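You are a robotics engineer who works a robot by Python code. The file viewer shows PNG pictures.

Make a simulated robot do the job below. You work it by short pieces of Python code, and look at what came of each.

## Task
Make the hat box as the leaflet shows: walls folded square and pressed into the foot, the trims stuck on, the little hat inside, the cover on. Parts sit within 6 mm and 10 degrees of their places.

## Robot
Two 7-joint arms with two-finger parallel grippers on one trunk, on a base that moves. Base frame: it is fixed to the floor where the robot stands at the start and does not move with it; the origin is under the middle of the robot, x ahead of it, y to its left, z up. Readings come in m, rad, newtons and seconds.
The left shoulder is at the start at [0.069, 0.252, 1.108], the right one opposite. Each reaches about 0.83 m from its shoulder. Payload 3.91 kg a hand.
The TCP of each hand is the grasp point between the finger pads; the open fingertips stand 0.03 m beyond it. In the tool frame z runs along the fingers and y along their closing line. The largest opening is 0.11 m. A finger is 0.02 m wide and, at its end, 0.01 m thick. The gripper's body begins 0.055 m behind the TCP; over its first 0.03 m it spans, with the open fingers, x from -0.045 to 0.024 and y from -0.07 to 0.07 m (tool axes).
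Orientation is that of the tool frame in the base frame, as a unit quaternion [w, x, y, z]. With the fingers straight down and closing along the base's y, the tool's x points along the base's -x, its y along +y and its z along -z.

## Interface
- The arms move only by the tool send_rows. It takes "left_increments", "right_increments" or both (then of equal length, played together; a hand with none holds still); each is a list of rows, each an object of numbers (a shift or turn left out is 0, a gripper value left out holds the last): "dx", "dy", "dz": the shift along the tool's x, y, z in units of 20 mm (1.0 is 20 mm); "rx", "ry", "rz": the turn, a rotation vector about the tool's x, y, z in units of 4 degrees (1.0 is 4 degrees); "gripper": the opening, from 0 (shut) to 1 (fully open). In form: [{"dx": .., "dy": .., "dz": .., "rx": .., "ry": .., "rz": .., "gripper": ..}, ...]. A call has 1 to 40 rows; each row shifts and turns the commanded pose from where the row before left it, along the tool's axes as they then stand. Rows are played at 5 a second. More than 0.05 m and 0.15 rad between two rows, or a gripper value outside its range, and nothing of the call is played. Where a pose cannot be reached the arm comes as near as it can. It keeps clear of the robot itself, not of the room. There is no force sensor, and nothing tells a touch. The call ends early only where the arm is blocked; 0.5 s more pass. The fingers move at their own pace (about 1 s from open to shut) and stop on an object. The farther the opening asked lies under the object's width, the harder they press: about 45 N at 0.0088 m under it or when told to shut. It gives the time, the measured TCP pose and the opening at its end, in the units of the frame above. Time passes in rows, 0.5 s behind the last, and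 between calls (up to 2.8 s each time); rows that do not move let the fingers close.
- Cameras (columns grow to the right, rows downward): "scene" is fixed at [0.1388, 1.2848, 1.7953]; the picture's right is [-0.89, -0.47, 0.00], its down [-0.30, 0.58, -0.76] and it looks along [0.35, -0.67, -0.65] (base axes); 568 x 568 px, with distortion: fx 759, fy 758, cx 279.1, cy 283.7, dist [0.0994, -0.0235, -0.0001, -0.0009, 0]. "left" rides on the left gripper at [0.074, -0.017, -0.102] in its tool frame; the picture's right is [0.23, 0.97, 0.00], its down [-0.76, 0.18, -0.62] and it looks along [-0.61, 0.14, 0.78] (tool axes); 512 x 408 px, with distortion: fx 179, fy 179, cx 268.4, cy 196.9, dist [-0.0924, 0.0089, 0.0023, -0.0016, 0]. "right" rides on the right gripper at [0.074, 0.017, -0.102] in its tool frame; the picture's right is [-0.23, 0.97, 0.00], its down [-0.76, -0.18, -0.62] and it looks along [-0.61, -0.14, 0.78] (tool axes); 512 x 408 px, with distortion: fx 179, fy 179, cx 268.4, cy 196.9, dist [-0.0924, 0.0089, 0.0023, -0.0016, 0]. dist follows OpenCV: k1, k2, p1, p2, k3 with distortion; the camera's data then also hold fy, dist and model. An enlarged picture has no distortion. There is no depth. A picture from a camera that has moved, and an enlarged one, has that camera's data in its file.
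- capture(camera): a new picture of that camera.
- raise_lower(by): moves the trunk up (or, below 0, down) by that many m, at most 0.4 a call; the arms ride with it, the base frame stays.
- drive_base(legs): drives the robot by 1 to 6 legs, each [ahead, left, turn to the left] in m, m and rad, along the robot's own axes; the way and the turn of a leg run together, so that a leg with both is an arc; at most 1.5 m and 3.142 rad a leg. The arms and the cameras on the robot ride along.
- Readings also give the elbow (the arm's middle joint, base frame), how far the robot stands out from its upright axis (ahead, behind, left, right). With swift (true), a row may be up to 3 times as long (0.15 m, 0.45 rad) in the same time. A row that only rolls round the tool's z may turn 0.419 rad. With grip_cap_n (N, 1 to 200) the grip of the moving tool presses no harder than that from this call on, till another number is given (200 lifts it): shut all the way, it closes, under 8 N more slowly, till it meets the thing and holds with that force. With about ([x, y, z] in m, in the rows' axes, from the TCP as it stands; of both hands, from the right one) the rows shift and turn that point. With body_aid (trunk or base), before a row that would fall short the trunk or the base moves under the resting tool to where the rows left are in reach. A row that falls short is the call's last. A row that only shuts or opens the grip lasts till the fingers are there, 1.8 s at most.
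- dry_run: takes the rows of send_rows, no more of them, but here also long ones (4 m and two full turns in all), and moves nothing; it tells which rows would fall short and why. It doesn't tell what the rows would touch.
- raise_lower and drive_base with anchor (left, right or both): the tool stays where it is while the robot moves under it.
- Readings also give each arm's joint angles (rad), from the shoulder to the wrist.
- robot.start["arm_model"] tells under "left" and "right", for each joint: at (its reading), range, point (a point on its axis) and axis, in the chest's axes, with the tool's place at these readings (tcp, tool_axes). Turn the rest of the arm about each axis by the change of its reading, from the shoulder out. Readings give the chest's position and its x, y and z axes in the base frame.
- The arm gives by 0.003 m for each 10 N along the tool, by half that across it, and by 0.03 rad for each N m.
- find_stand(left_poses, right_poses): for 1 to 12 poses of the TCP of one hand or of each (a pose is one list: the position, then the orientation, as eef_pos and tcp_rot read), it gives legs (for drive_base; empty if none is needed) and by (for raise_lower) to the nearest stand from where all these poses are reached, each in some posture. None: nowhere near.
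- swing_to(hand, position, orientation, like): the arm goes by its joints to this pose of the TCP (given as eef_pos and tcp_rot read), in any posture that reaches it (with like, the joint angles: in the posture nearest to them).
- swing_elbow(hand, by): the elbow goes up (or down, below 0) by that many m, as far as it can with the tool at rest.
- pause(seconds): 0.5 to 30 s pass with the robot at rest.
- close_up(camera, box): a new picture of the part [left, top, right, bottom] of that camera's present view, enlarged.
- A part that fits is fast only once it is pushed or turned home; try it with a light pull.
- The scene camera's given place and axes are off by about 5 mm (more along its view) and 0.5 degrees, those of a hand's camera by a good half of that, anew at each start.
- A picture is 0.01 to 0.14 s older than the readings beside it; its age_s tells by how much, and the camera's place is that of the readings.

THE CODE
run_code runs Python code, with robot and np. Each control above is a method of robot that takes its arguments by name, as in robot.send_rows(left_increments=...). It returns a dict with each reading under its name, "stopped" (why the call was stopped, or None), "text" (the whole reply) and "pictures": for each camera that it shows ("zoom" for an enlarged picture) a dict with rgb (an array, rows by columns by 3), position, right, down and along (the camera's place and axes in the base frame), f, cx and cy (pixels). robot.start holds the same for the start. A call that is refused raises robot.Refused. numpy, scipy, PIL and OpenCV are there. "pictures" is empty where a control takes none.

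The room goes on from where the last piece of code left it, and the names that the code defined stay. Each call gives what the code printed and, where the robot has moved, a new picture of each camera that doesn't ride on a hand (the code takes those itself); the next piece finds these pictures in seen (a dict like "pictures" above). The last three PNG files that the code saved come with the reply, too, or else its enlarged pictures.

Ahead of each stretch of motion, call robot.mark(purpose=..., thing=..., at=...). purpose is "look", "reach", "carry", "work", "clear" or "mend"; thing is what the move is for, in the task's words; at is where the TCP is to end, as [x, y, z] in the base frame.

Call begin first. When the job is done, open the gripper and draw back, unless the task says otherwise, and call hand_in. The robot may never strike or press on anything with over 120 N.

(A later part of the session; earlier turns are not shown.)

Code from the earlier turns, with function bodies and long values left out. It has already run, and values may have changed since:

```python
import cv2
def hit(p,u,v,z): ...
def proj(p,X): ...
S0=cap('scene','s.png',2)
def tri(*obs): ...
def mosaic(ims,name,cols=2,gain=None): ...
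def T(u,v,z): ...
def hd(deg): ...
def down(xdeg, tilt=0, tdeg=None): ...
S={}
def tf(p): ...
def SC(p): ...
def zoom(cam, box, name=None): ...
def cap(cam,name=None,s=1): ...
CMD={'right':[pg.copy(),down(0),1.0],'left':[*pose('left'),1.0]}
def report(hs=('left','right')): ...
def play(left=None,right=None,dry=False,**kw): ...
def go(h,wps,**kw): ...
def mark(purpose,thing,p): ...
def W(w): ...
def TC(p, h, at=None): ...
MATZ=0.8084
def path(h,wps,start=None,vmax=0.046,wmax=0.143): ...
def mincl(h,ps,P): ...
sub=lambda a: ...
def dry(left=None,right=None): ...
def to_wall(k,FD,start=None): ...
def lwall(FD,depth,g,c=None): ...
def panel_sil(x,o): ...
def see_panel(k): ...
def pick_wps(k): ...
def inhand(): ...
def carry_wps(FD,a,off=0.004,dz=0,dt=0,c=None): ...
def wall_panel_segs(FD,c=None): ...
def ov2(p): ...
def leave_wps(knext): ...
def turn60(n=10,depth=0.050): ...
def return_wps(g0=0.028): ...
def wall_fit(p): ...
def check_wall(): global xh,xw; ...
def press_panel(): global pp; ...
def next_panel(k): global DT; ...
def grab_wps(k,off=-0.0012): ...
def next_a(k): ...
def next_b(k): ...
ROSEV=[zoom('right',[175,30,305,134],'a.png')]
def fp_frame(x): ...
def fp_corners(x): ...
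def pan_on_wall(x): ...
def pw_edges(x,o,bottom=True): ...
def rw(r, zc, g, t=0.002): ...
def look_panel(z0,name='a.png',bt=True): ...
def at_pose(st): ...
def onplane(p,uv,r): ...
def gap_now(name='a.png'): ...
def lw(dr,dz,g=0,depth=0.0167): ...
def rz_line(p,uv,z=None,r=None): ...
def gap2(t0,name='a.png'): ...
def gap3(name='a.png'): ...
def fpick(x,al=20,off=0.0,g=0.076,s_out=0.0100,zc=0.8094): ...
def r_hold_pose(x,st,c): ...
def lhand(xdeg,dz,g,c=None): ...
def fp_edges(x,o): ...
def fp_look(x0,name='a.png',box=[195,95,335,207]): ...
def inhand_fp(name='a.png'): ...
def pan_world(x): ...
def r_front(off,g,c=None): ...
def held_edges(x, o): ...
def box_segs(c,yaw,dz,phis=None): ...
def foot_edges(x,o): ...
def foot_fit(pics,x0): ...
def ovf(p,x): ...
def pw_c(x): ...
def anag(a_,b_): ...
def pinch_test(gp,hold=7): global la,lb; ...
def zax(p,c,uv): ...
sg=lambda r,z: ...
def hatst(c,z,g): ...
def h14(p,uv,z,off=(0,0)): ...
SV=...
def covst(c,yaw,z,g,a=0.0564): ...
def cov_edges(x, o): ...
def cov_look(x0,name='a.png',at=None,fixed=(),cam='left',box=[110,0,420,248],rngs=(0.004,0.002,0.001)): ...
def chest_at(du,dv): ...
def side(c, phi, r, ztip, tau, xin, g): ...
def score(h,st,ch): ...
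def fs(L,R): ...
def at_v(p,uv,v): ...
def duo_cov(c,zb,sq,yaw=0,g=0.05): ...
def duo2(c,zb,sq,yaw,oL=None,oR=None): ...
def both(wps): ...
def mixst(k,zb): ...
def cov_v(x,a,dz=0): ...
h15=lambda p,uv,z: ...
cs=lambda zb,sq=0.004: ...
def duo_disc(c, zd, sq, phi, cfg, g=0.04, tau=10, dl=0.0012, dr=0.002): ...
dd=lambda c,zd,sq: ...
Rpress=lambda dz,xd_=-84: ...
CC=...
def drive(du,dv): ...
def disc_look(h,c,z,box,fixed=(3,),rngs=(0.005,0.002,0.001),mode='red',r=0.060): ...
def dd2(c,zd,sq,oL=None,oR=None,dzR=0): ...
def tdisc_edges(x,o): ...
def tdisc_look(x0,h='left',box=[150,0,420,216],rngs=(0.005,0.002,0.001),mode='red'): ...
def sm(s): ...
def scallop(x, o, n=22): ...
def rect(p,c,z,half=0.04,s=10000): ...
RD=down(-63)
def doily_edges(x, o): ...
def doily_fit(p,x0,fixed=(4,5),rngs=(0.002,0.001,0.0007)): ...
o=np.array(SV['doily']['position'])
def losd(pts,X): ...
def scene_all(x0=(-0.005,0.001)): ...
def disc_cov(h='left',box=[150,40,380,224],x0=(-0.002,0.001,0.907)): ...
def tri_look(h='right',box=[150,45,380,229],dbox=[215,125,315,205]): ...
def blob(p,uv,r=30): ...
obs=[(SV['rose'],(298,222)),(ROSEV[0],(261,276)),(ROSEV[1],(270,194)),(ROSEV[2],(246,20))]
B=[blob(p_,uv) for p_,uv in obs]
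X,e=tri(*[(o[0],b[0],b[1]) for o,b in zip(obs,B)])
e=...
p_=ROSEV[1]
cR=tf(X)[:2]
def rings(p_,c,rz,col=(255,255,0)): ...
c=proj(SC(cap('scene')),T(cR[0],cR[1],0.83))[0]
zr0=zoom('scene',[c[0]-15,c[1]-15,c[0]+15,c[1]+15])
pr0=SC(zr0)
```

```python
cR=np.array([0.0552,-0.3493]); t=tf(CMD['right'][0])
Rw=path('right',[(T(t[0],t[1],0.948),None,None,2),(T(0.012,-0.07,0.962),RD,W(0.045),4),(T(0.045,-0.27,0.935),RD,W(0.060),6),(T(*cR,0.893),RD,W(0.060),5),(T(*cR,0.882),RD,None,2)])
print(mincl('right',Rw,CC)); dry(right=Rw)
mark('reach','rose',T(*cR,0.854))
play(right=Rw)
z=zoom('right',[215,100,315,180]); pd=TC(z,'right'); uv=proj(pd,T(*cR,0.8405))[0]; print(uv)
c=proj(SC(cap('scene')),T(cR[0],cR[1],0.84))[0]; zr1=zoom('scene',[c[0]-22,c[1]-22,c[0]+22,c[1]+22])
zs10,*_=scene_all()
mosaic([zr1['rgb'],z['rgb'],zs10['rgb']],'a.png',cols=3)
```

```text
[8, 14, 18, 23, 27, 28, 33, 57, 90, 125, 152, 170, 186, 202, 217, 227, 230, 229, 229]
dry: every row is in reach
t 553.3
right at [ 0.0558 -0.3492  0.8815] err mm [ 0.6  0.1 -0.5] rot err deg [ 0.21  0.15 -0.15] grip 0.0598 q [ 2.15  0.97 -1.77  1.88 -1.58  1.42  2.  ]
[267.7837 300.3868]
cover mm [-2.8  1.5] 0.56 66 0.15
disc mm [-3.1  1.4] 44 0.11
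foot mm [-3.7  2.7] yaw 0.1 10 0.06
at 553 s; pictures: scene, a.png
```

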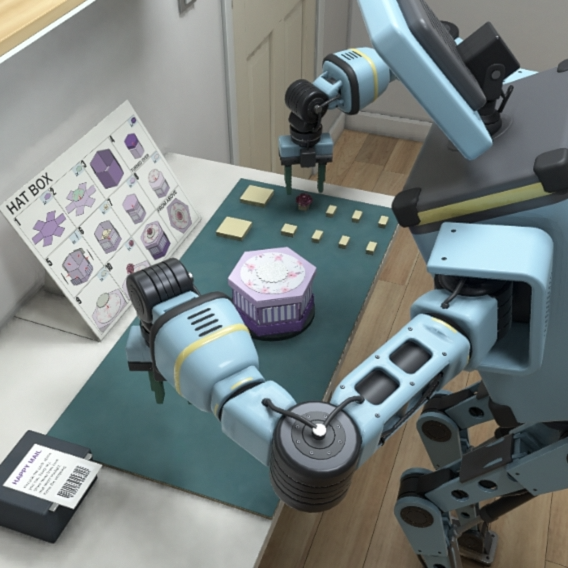

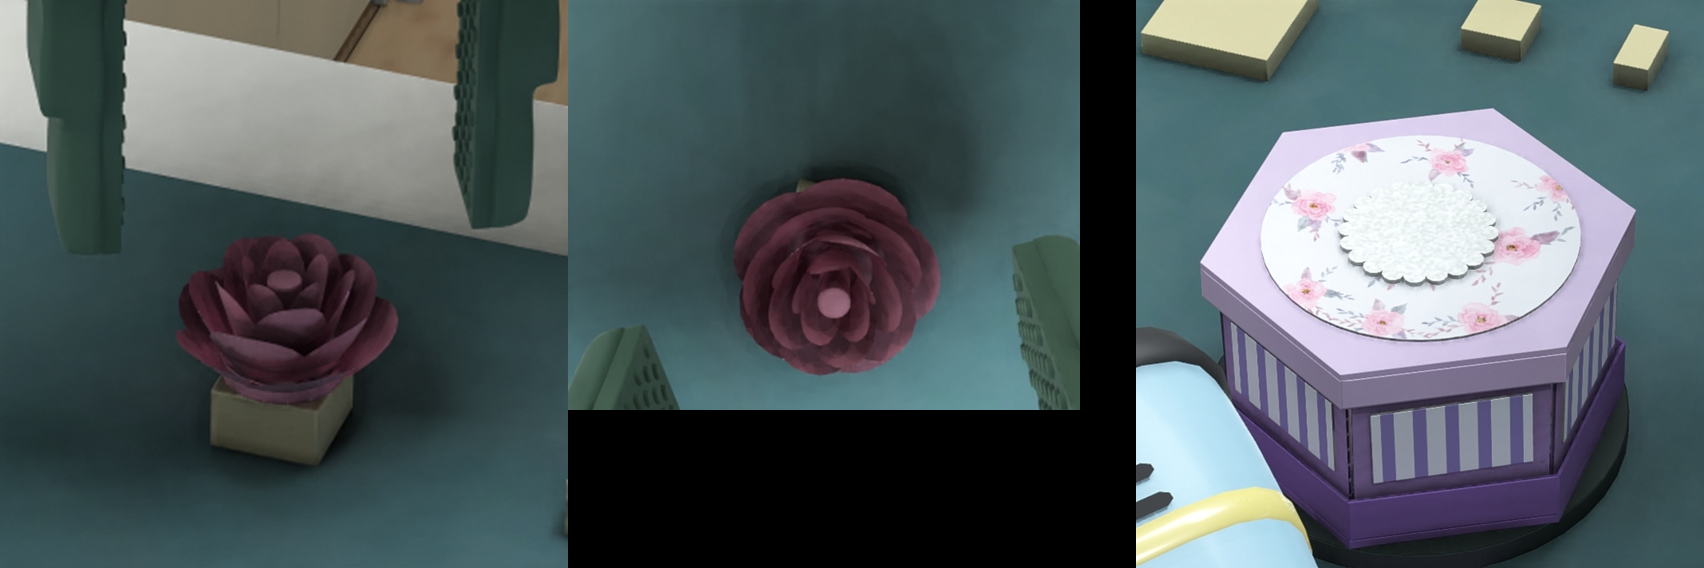

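```python
b=blob(pd,(266,300)); rc=tf(hit(pd,b[0],b[1],0.8412)); print(b,rc)
cR=rc[:2].copy()
mark('reach','rose',T(*cR,0.8545))
Rw=path('right',[(T(*cR,0.8545),RD,W(0.056),6)])
st=(T(*cR,0.8545),RD,W(0.020))
play(right=Rw+[st]*7,grip_cap_n=12)
z=zoom('right',[215,115,315,195]); pd=TC(z,'right')
zr2=zoom('scene',[c[0]-22,c[1]-22,c[0]+22,c[1]+22])
mosaic([zr2['rgb'],z['rgb'],anag(zr1,zr2)],'a.png',cols=3)
```

```text
(np.float64(266.140549273021), np.float64(303.3117932148627), 619, np.int64(29)) [ 0.0554 -0.349   0.8412]
t 557.5
right at [ 0.0559 -0.3501  0.8534] err mm [ 0.5 -1.1 -1.1] rot err deg [ 0.21  0.15 -0.15] grip 0.0368 q [ 2.09  0.96 -1.79  1.86 -1.63  1.37  2.  ]
at 558 s; pictures: scene, a.png
```

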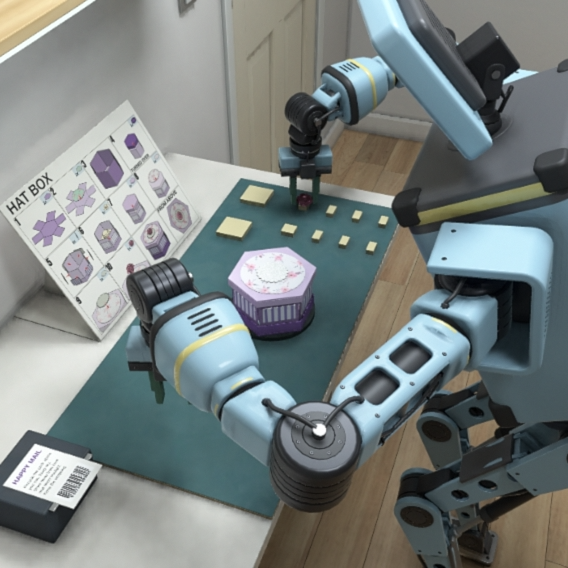

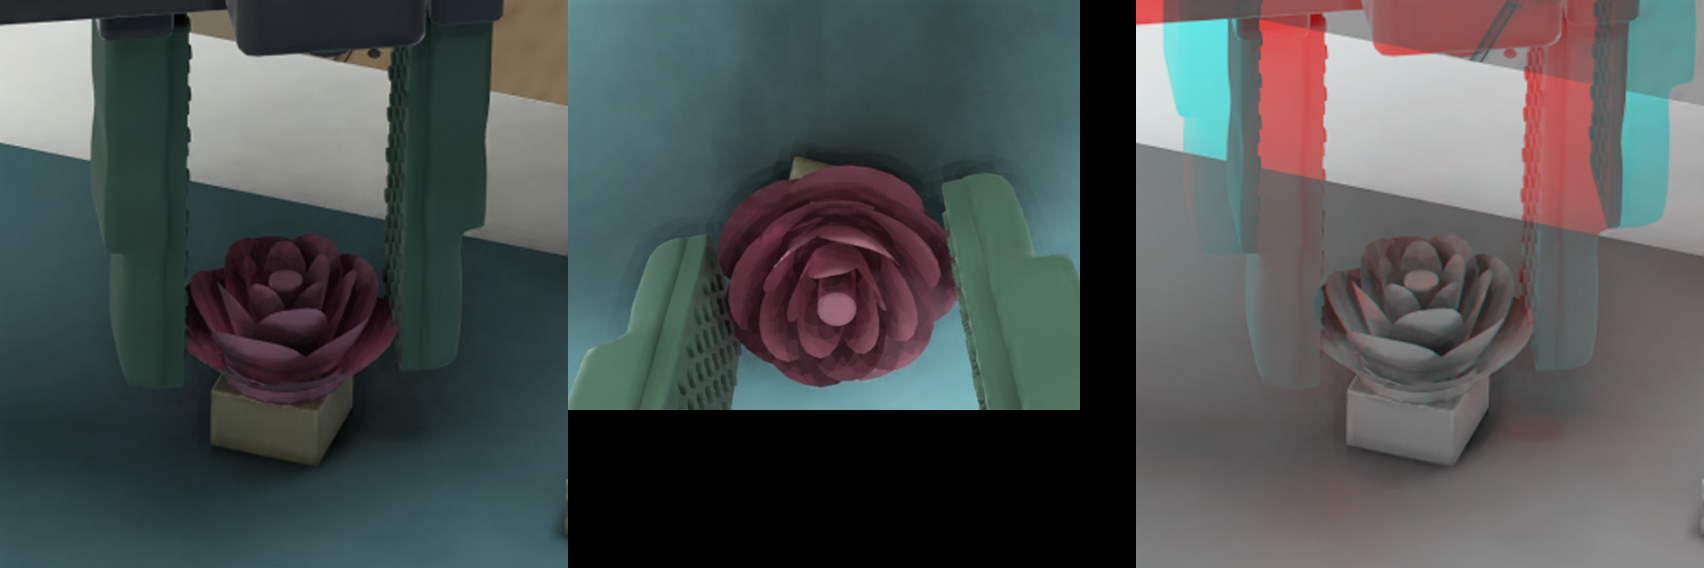

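```python
pdR=pd; b=blob(pd,(268,309)); rt=tf(hit(pd,b[0],b[1],0.8415)); roff=rt-tf(CMD['right'][0]); print(b,roff)
cQ=np.array([0.0002,0.0030])
Rw=path('right',[(T(*cR,0.868),None,None,3),(T(0.044,-0.27,0.945),RD,None,6),(T(0.012,-0.07,0.968),RD,None,7),(T(*cQ,0.957),RD,None,5),(T(*cQ,0.951),RD,None,2)])
print(mincl('right',Rw,CC)); dry(right=Rw)
mark('carry','rose',T(*cQ,0.942))
play(right=Rw)
xc,xw_,p=disc_cov('right',[150,45,380,229],x0=(0.001,0.003,0.907))
z=zoom('right',[215,115,315,195]); pd=TC(z,'right'); b=blob(pd,(268,309)); t=tf(CMD['right'][0]); rt=tf(hit(pd,b[0],b[1],t[2]+roff[2])); print(b,rt,'rose - doily mm',((rt-xw_[:3]-[0.0007,0.0006,0.0022+0.020])*1000).round(1))
zs=zoom('scene',[245,235,305,295])
mosaic([zs['rgb'],p['rgb'],z['rgb']],'a.png',cols=3)
```

```text
(np.float64(268.8675), np.float64(309.81875), 800, np.int64(34)) [-0.0003  0.0001 -0.013 ]
[226, 226, 227, 224, 217, 208, 197, 186, 175, 160, 135, 105, 76, 50, 35, 34, 33, 31, 29, 26, 23, 19, 17]
dry: every row is in reach
t 562.4
right at [-0.0009  0.0011  0.9502] err mm [-1.1 -1.9 -0.8] rot err deg [ 0.11  0.2  -0.15] grip 0.0368 q [ 2.25  0.07 -1.65  1.64 -1.41  1.49  2.65]
cover [0.0001 0.0032 0.9062] [0.57 0.   0.  ] 57 0.06
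disc [-0.0004  0.0039  0.9068] 29 0.11 rel mm [-0.5   0.62]
(np.float64(269.5018094089264), np.float64(308.56694813027747), 829, np.int64(33)) [-0.0001  0.0029  0.938 ] rose - doily mm [-0.5 -1.6  9. ]
at 562 s; pictures: scene, a.png
```

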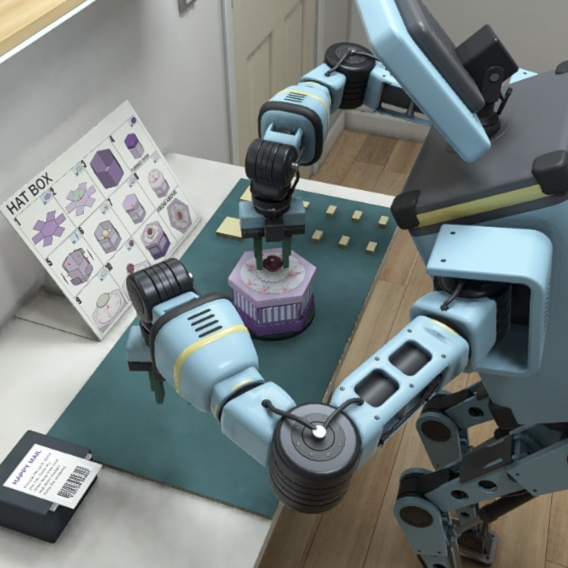

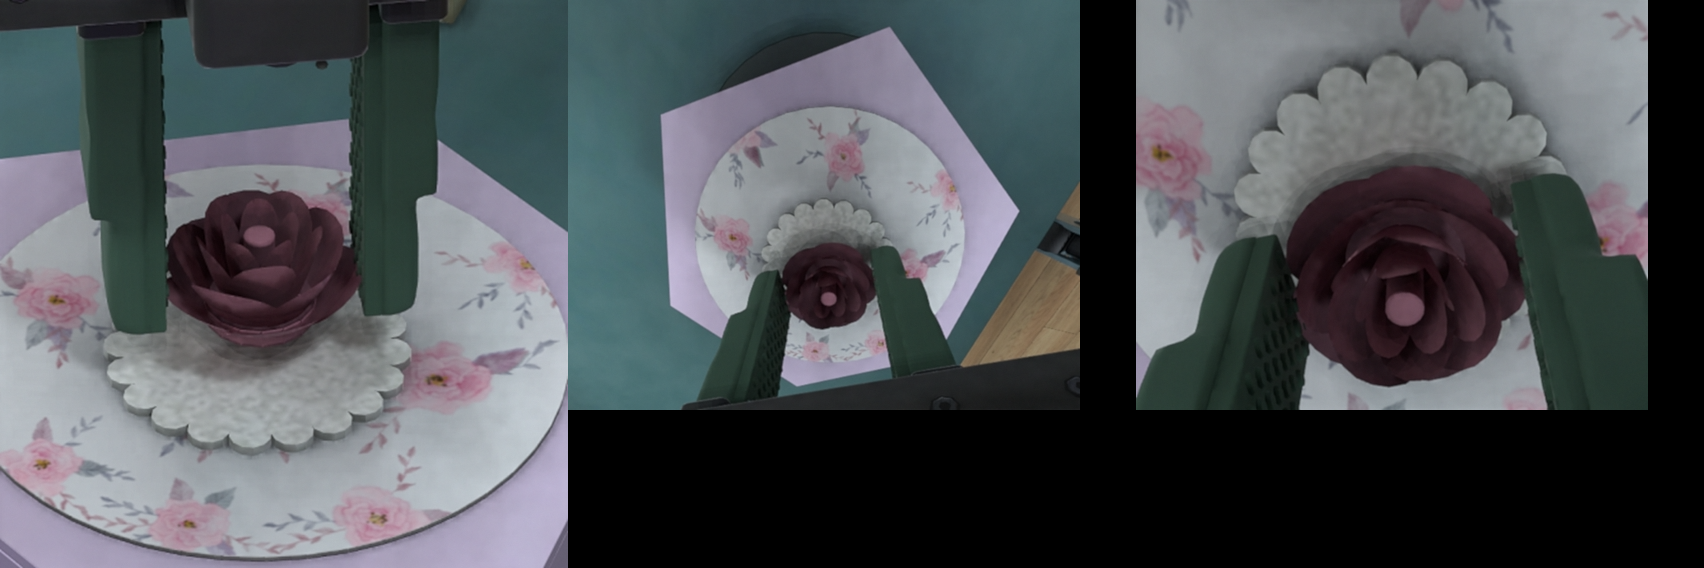

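```python
cQ=np.array([0.0006,0.0042])
mark('carry','rose',T(*cQ,0.9385))
go('right',[(T(*cQ,0.9435),RD,None,3),(T(*cQ,0.9385),RD,None,4),(None,None,None,2)])
def rose_look():
    xc,xw_,p=disc_cov('right',[150,45,380,229],x0=(0.001,0.003,0.905))
    z=zoom('right',[215,115,315,195]); pd=TC(z,'right'); b=blob(pd,(269,309)); rt=tf(hit(pd,b[0],b[1],xw_[2]+0.0222)); print(np.round(b,1),'rose - doily mm',((rt-xw_[:3]-[0.0007,0.0006,0.0022+0.020])*1000).round(1))
    zs=zoom('scene',[245,235,305,295]); return zs,p,z
zsA,p,z=rose_look(); zsAll,*_=scene_all((-0.003,0.0015))
mosaic([zsA['rgb'],p['rgb'],z['rgb']],'a.png',cols=3)
```

```text
t 564.3
right at [-0.0019  0.0026  0.9418] err mm [-2.5 -1.6  3.3] rot err deg [ 0.31  0.1  -0.15] grip 0.0368 q [ 2.24  0.07 -1.66  1.64 -1.42  1.48  2.65]
cover [0.0007 0.0036 0.9029] [0.51 0.   0.  ] 58 0.07
disc [0.0002 0.0042 0.9035] 33 0.09 rel mm [-0.55  0.62]
[269.3 310.4 847.   33. ] rose - doily mm [-0.6 -0.5 -0. ]
cover mm [-3.1  2.1] 0.94 63 0.18
disc mm [-3.4  1.8] 39 0.14
foot mm [-3.6  2.9] yaw 0.6 12 0.06
at 564 s; pictures: scene, a.png
```

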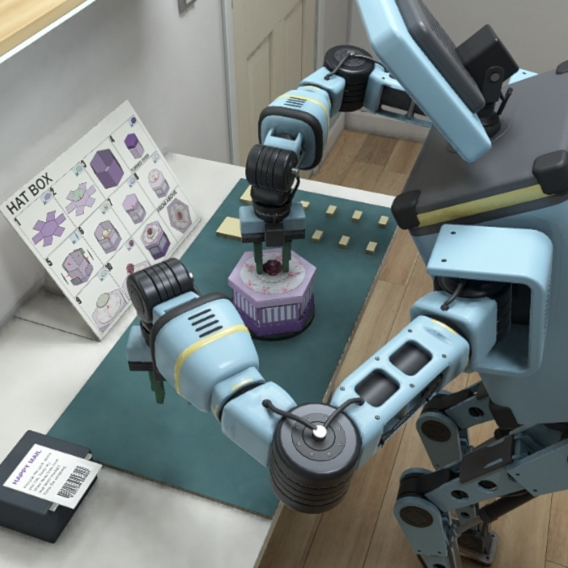

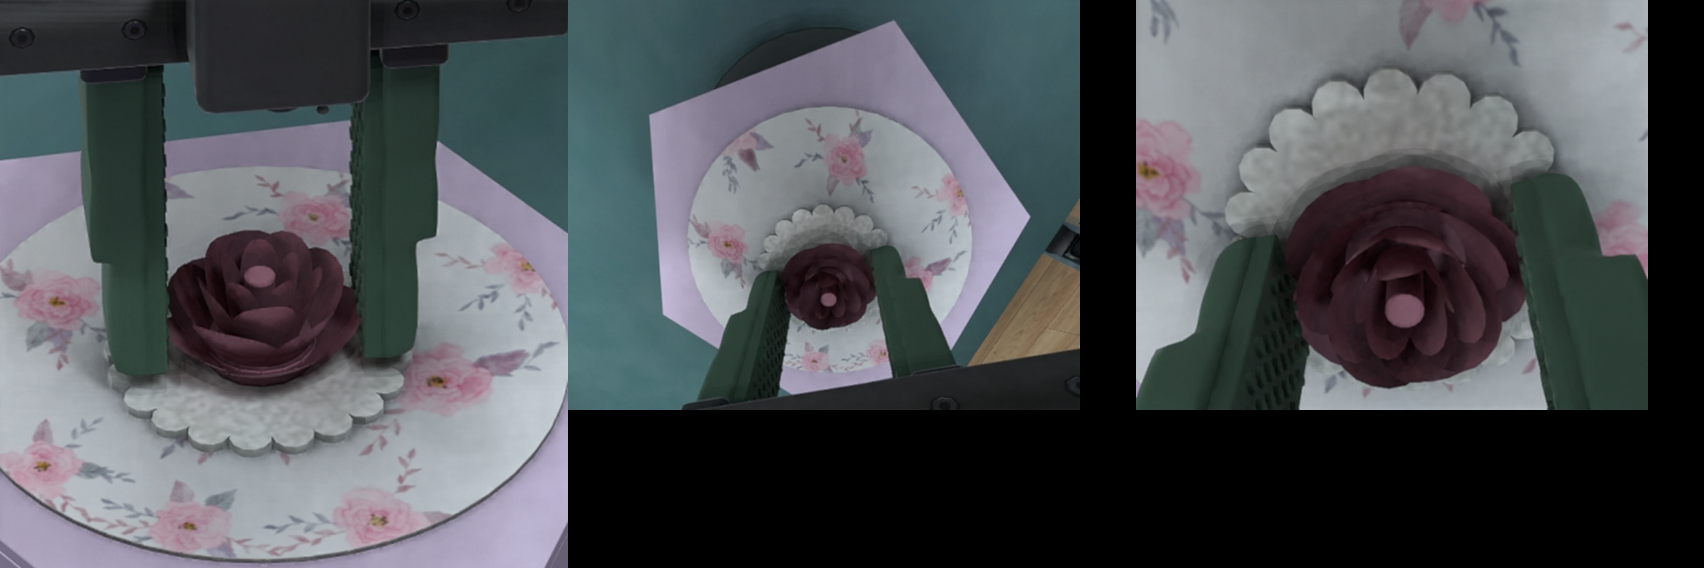

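```python
mark('work','rose',T(*cQ,0.9445))
go('right',[(T(*cQ,0.9445),RD,None,4)])
zsB,p,z=rose_look(); zsBll=zoom('scene',[215,225,330,340])
mosaic([anag(zsA,zsB),anag(zsAll,zsBll),z['rgb']],'a.png',cols=3)
```

```text
t 565.2
right at [-0.001   0.0026  0.9441] err mm [-1.6 -1.6 -0.4] rot err deg [ 0.31  0.1  -0.15] grip 0.0366 q [ 2.24  0.07 -1.66  1.64 -1.42  1.48  2.65]
cover [0.0007 0.0036 0.9088] [0.57 0.   0.  ] 58 0.07
disc [0.0002 0.0043 0.9094] 33 0.07 rel mm [-0.52  0.66]
[269.  310.5 871.   34. ] rose - doily mm [-0.6 -0.5 -0. ]
at 565 s; pictures: scene, a.png
```

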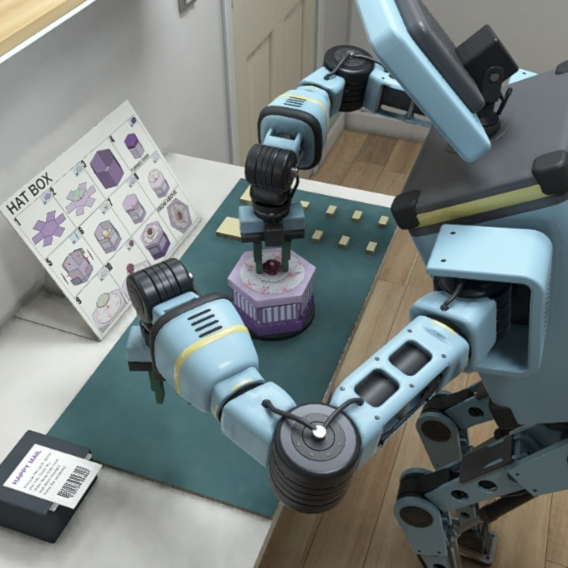

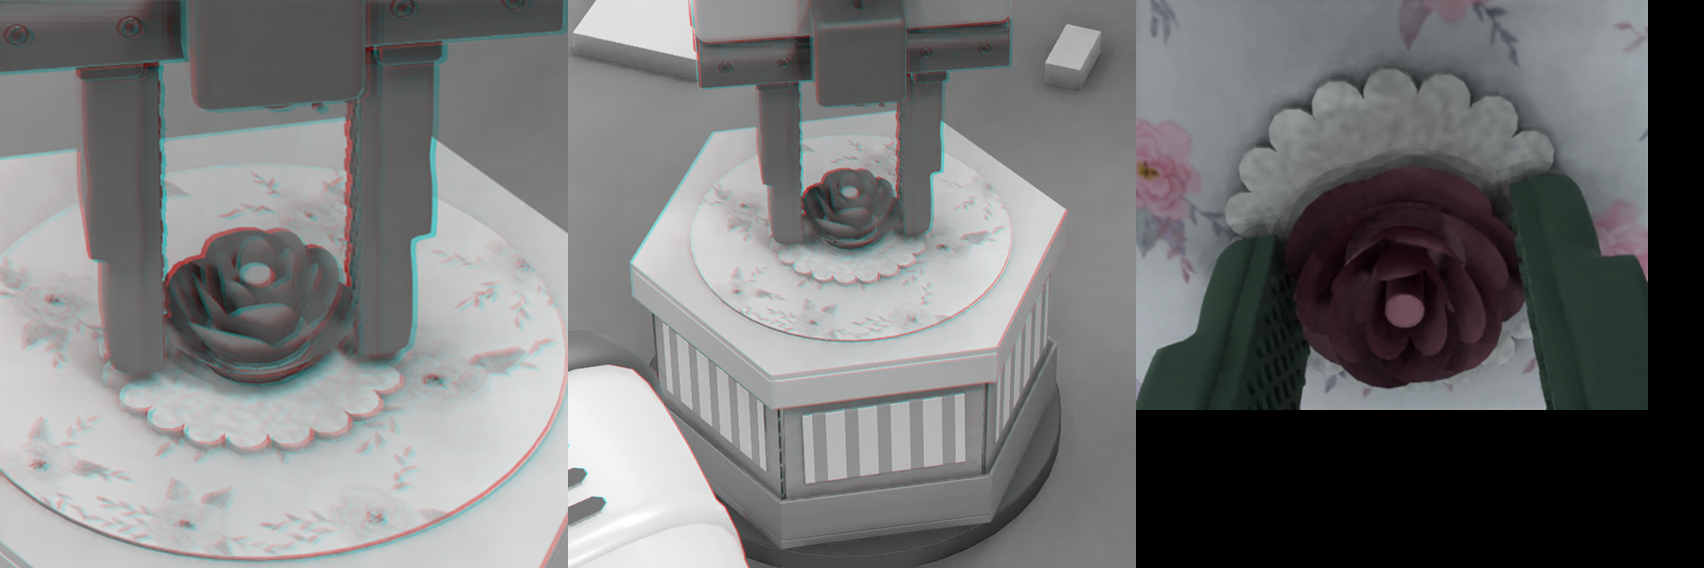

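```python
def shift(a,b,box):
    g=lambda p_:cv2.GaussianBlur(p_['rgb'].mean(2).astype(np.float32),(0,0),1.0)
    A=g(a)[box[1]:box[3],box[0]:box[2]]; Bm=g(b)[box[1]:box[3],box[0]:box[2]]
    w=np.eye(2,3,dtype=np.float32); cc,w=cv2.findTransformECC(A,Bm,w,cv2.MOTION_TRANSLATION,(3,200,1e-6),None,1); return w[:,2].round(2),round(cc,3)
print('px/mm',zsAll['f']/np.linalg.norm(T(0,0,0.9)-o)/1000)
for nm,bx in [('disc front',(150,280,400,335)),('disc left',(135,180,200,300)),('disc right',(385,170,440,270)),('cover near corner',(185,355,240,400)),('cover left corner',(55,240,95,290)),('cover right corner',(470,190,515,245)),('panel',(228,425,410,490)),('foot',(190,505,440,555)),('hand',(140,30,440,90))]:
    print(nm,shift(zsAll,zsBll,bx),shift(zs10,zsBll,bx) if nm!='hand' else '')
report(['right'])
```

```text
px/mm 2.661793245788903
disc front (array([-2.4 , -1.29], dtype=float32), 0.892) (array([-2.22, -0.03], dtype=float32), 0.82)
disc left (array([-2.23, -1.29], dtype=float32), 0.95) (array([-3.5 , -1.75], dtype=float32), 0.511)
disc right (array([-2.33, -1.49], dtype=float32), 0.926) (array([-2.12,  0.2 ], dtype=float32), 0.647)
cover near corner (array([-2.31, -0.92], dtype=float32), 0.998) (array([-1.6 ,  0.27], dtype=float32), 0.962)
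cover left corner (array([-2.46, -1.  ], dtype=float32), 0.992) (array([-2.4 ,  0.12], dtype=float32), 0.972)
cover right corner (array([-2.26, -1.59], dtype=float32), 0.988) (array([-1.99, -0.59], dtype=float32), 0.996)
panel (array([ 0.03, -0.46], dtype=float32), 0.975) (array([0.05, 0.02], dtype=float32), 1.0)
foot (array([-0.1 , -0.08], dtype=float32), 0.999) (array([-0.03,  0.05], dtype=float32), 1.0)
hand (array([-2.68, -1.67], dtype=float32), 0.991) 
right at [-0.001   0.0026  0.9441] err mm [-1.6 -1.6 -0.4] rot err deg [ 0.31  0.1  -0.15] grip 0.0366 q [ 2.24  0.07 -1.66  1.64 -1.42  1.48  2.65]
at 565 s; pictures: none, as the robot has not moved
```

```python
mark('work','rose',T(*cQ,0.9467))
go('right',[(T(cQ[0]-0.0006,cQ[1],0.9467),RD,None,2)])
zsC,p,z=rose_look(); zsCll=zoom('scene',[215,225,330,340])
for nm,bx in [('cover near corner',(185,355,240,400)),('cover left corner',(55,240,95,290)),('cover right corner',(470,190,515,245)),('panel',(228,425,410,490)),('foot',(190,505,440,555)),('hand',(140,30,440,90))]:
    print(nm,shift(zsBll,zsCll,bx))
mosaic([anag(zsB,zsC),anag(zsBll,zsCll),z['rgb']],'a.png',cols=3)
```

```text
t 565.9
right at [-0.0017  0.0024  0.9459] err mm [-1.7 -1.8 -0.8] rot err deg [ 0.31  0.1  -0.15] grip 0.0366 q [ 2.25  0.07 -1.66  1.64 -1.42  1.48  2.66]
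cover [0.0001 0.0036 0.911 ] [0.62 0.   0.  ] 58 0.08
disc [-0.0004  0.0042  0.9116] 32 0.13 rel mm [-0.51  0.59]
[268.9 310.5 872.   34. ] rose - doily mm [-0.6 -0.5 -0. ]
cover near corner (array([ 1.7 , -6.38], dtype=float32), 0.878)
cover left corner (array([ 1.33, -6.51], dtype=float32), 0.973)
cover right corner (array([ 2.18, -6.2 ], dtype=float32), 0.996)
panel (array([0.09, 0.08], dtype=float32), 0.999)
foot (array([-0.02,  0.02], dtype=float32), 1.0)
hand (array([ 2.1 , -6.99], dtype=float32), 0.989)
at 566 s; pictures: scene, a.png
```

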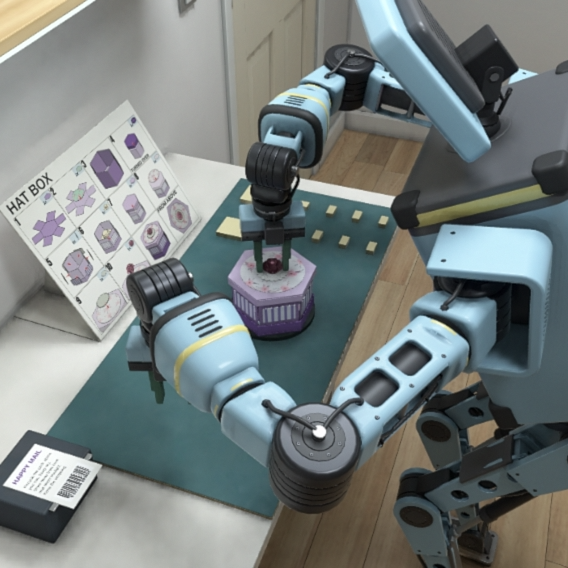

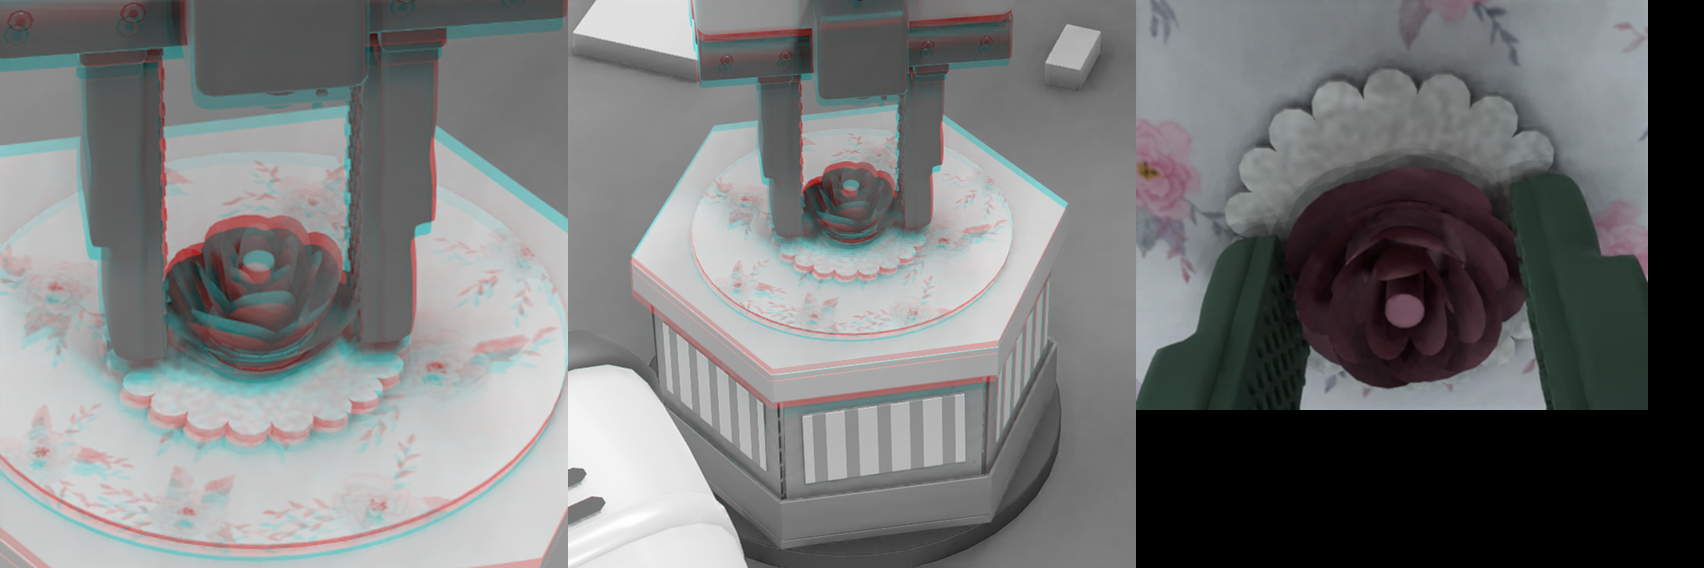

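```python
import linecache,re
ks=sorted([k for k in linecache.cache if re.match(r'code\d+$',k)],key=lambda k:int(k[4:]))
print(len(ks))
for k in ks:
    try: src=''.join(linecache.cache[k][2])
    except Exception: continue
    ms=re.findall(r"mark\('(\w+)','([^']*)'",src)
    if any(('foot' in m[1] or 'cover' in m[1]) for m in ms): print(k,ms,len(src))
```

```text
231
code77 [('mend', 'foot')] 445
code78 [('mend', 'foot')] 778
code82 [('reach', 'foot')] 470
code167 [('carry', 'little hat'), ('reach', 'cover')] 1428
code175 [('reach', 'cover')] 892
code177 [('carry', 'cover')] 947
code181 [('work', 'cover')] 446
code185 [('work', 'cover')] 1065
at 566 s; pictures: none, as the robot has not moved
```

```python
cQ=np.array([-0.0002,0.0044])
mark('work','cover',T(*cQ,0.9385))
go('right',[(T(*cQ,0.9440),RD,None,2),(T(*cQ,0.9385),RD,None,3),(None,None,None,1),(T(*cQ,0.9432),RD,None,3)])
zsD,p,z=rose_look(); zsDll,*_=scene_all((-0.003,0.002))
for nm,bx in [('cover near corner',(185,355,240,400)),('cover left corner',(55,240,95,290)),('cover right corner',(470,190,515,245)),('panel',(228,425,410,490)),('foot',(190,505,440,555))]:
    print(nm,shift(zs10,zsDll,bx))
mosaic([zsDll['rgb'],anag(zs10,zsDll),z['rgb']],'a.png',cols=3)
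```

```text
t 568.0
right at [-0.0025  0.0024  0.9428] err mm [-2.3 -2.  -0.4] rot err deg [ 0.31  0.1  -0.15] grip 0.0366 q [ 2.24  0.07 -1.66  1.64 -1.42  1.48  2.66]
cover [-0.0001  0.0038  0.9075] [0.64 0.   0.  ] 58 0.08
disc [-0.0006  0.0044  0.9081] 32 0.1 rel mm [-0.48  0.62]
[269.5 310.4 827.   33. ] rose - doily mm [-0.7 -0.5 -0. ]
cover mm [-3.2  2. ] 0.76 63 0.2
disc mm [-3.5  1.6] 39 0.1
foot mm [-3.4  2.9] yaw 1.0 12 0.06
cover near corner (array([1.26, 0.98], dtype=float32), 0.955)
cover left corner (array([0.32, 0.98], dtype=float32), 0.953)
cover right corner (array([0.74, 0.62], dtype=float32), 0.997)
panel (array([0.14, 0.31], dtype=float32), 0.996)
foot (array([-0.04,  0.16], dtype=float32), 0.999)
at 568 s; pictures: scene, a.png
```

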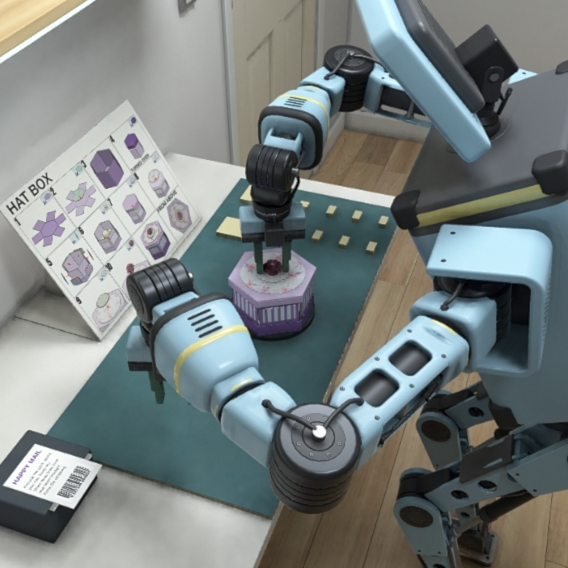

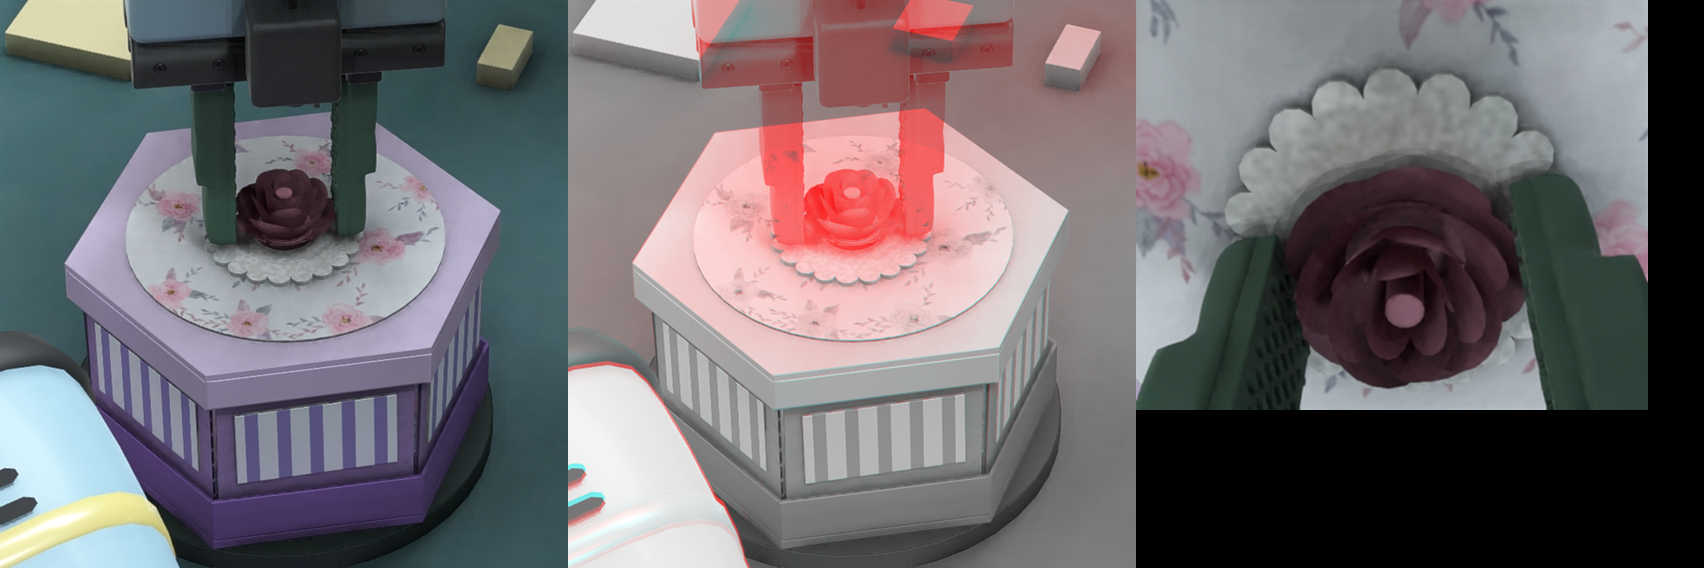

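```python
t=tf(CMD['right'][0]); st=(CMD['right'][0],RD,W(0.062))
Rend=down(-75,32,105)
Rw=[st]*4+path('right',[(T(t[0],t[1],0.975),RD,W(0.075),4),(T(0.012,-0.06,1.005),down(-67,8,105),W(0.10),4),(T(0.04,-0.19,0.99),Rend,1.0,7)],start=st)
Lw=[tuple(CMD['left'])]*8+[(CMD['left'][0],CMD['left'][1],1.0)]*(len(Rw)-8)
rc_=np.array([T(-0.0035,0.002,z_)+hd(a)*0.02 for a in range(0,360,30) for z_ in (0.915,0.93)])
print(mincl('right',Rw,CC),mincl('right',Rw,rc_)); dry(left=Lw,right=Rw)
mark('clear','rose',Rw[-1][0])
play(right=Rw[:4],grip_cap_n=200)
print(S['right_grip_width'])
if S['right_grip_width']>0.052:
    play(left=Lw[4:],right=Rw[4:])
zsE,*_=scene_all((-0.003,0.002)); pr=cap('right'); pl=cap('left')
mosaic([zsE['rgb'],pr['rgb'],pl['rgb']],'a.png',cols=3)
```

```text
[9, 9, 9, 9, 13, 21, 32, 41, 50, 59, 66, 71, 73, 77, 86, 97, 109, 118, 121] [7, 7, 7, 7, 9, 10, 14, 22, 32, 44, 56, 67, 77, 93, 111, 131, 148, 161, 166]
dry: every row is in reach
t 569.4
right at [-0.0025  0.0023  0.9429] err mm [-2.3 -2.1 -0.3] rot err deg [ 0.31  0.1  -0.15] grip 0.0616 q [ 2.24  0.07 -1.66  1.64 -1.42  1.48  2.66]
0.0616
t 572.9
left at [0.0208 0.3511 0.9535] err mm [-0.4 -0.9 -1.5] rot err deg [-0.17  0.38 -0.16] grip 0.1092 q [ 1.88  1.28 -1.24  1.9  -1.57  1.72 -0.63]
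right at [ 0.0388 -0.1892  0.9915] err mm [-1.2  0.8  1.5] rot err deg [-0.07  0.2  -0.29] grip 0.1086 q [ 2.05  0.81 -1.41  1.84 -1.15  1.33  2.31]
cover mm [-3.   1.4] 0.68 66 0.16
disc mm [-3.3  1.2] 45 0.09
foot mm [-3.5  2.8] yaw 0.5 15 0.1
at 573 s; pictures: scene, a.png
```

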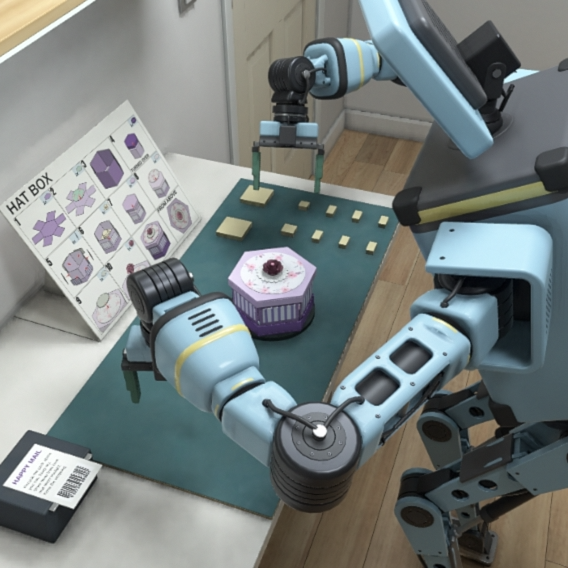

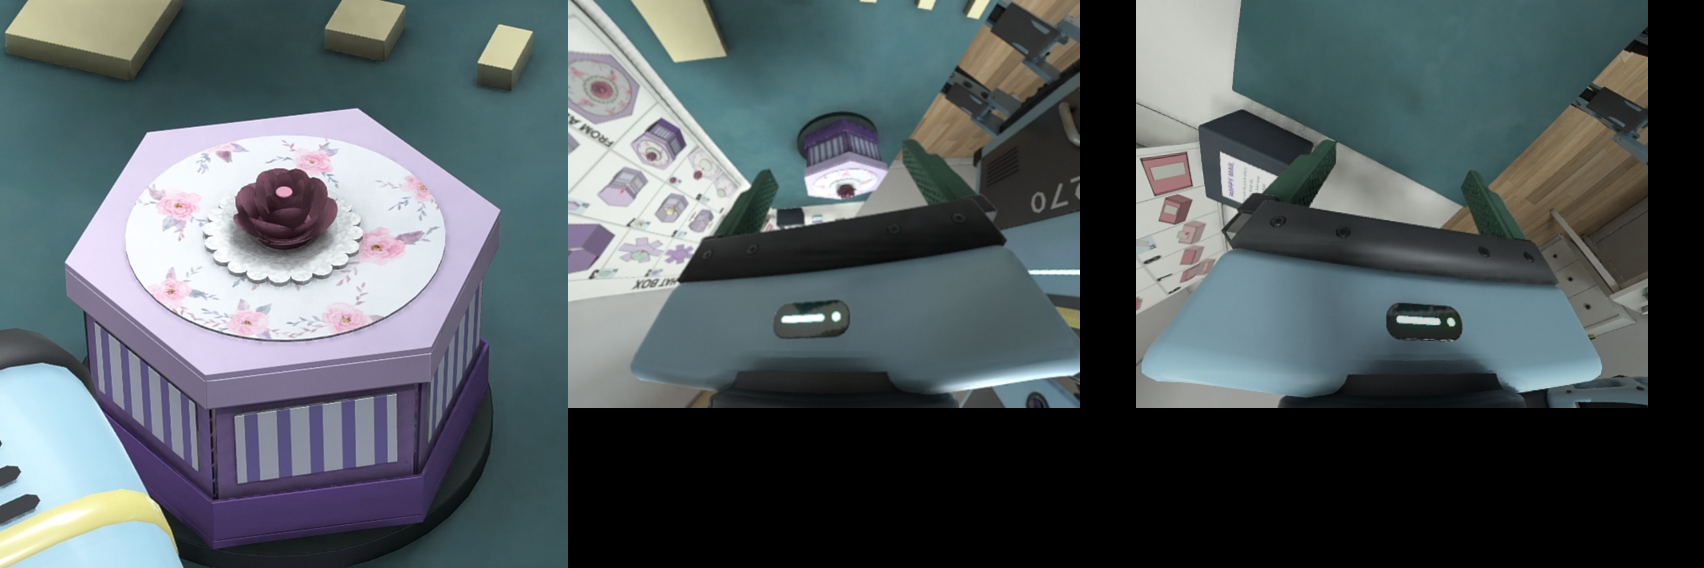

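```python
z1=zoom('right',[215,105,335,201]); z2=zoom('right',[0,45,135,175])
pS=SC(zoom('scene',[240,240,305,305]))
top=rect(pS,(-0.0032,0.0015),0.9076,half=0.09,s=3100)
mosaic([cv2.resize(z1['rgb'][::-1,::-1],None,fx=1.6,fy=1.6,interpolation=cv2.INTER_CUBIC),cv2.resize(z2['rgb'][::-1,::-1],None,fx=1.5,fy=1.5,interpolation=cv2.INTER_CUBIC)],'a.png',gain=0.8)
mosaic([top,pS['rgb']],'b.png')
```

```text
at 573 s; pictures: a.png, b.png
```

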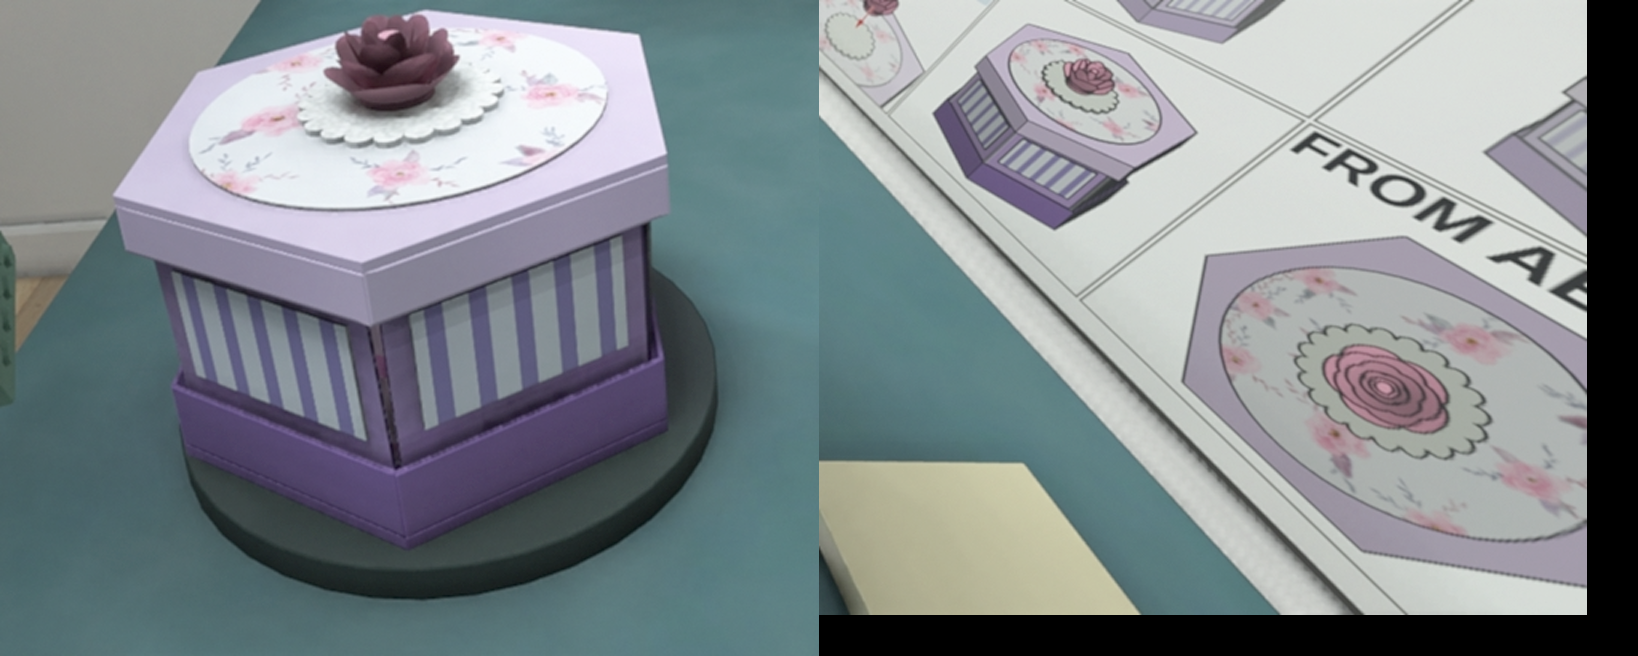

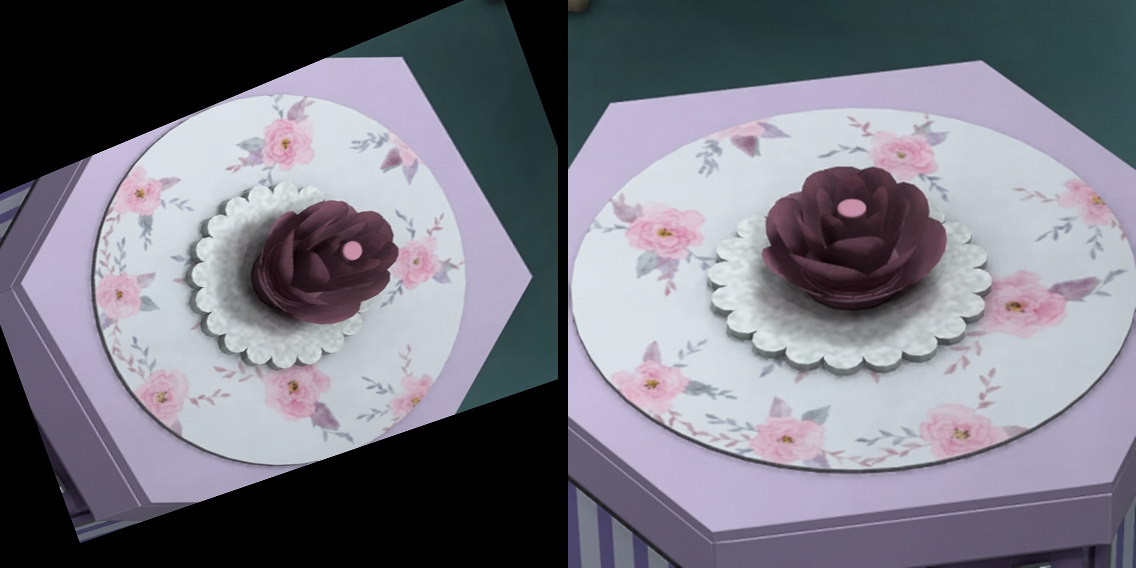

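```python
sN=cap('scene')
mosaic([S0['rgb'],sN['rgb'],anag(S0,sN)],'a.png',cols=3)
b=blob(pS,(284,208)); print('rose tip',tf(hit(pS,b[0],b[1],0.9296)).round(4))
z3=zoom('right',[215,110,265,190]); mosaic([cv2.resize(z3['rgb'][::-1,::-1],None,fx=1.6,fy=1.6,interpolation=cv2.INTER_CUBIC)],'b.png',cols=1,gain=0.7)
```

```text
rose tip [-0.004   0.003   0.9296]
at 573 s; pictures: a.png, b.png
```

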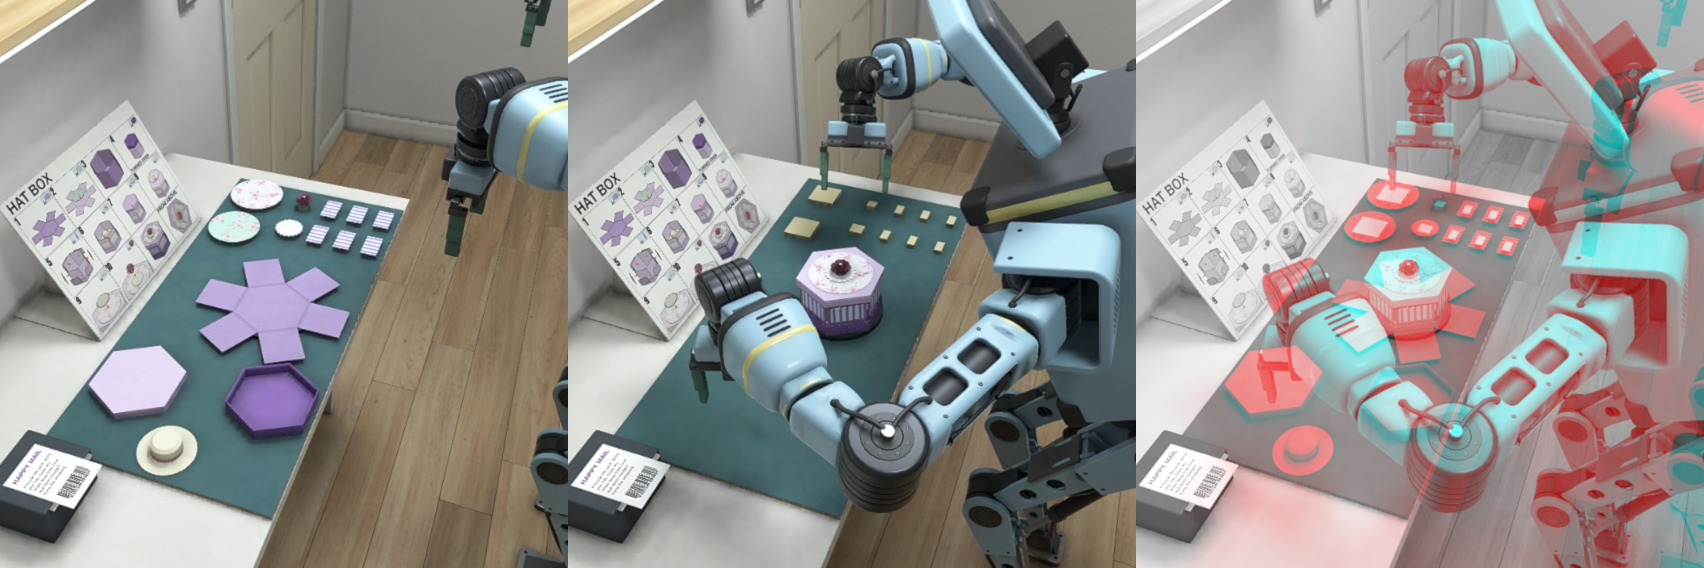

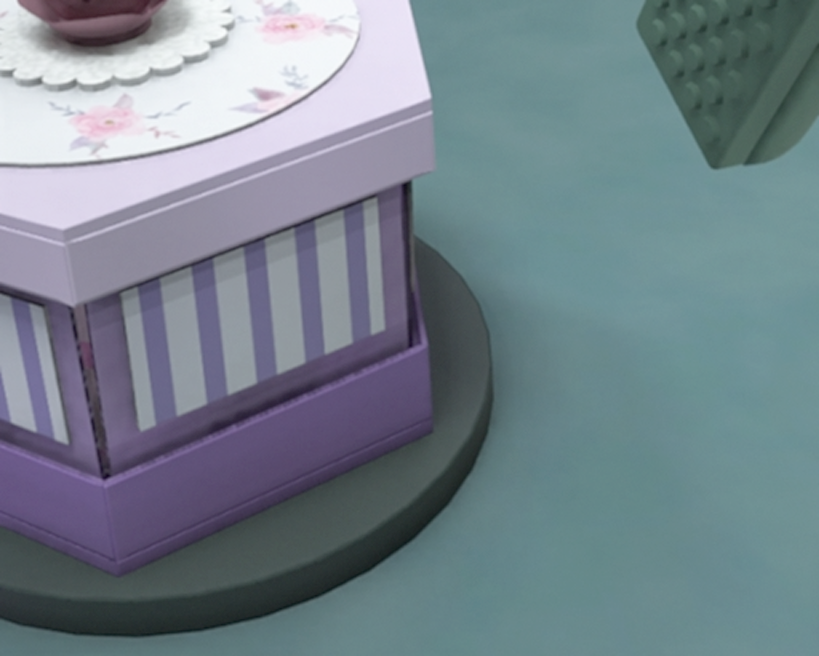

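Request:
hand_in()

```text
Handed in.
```

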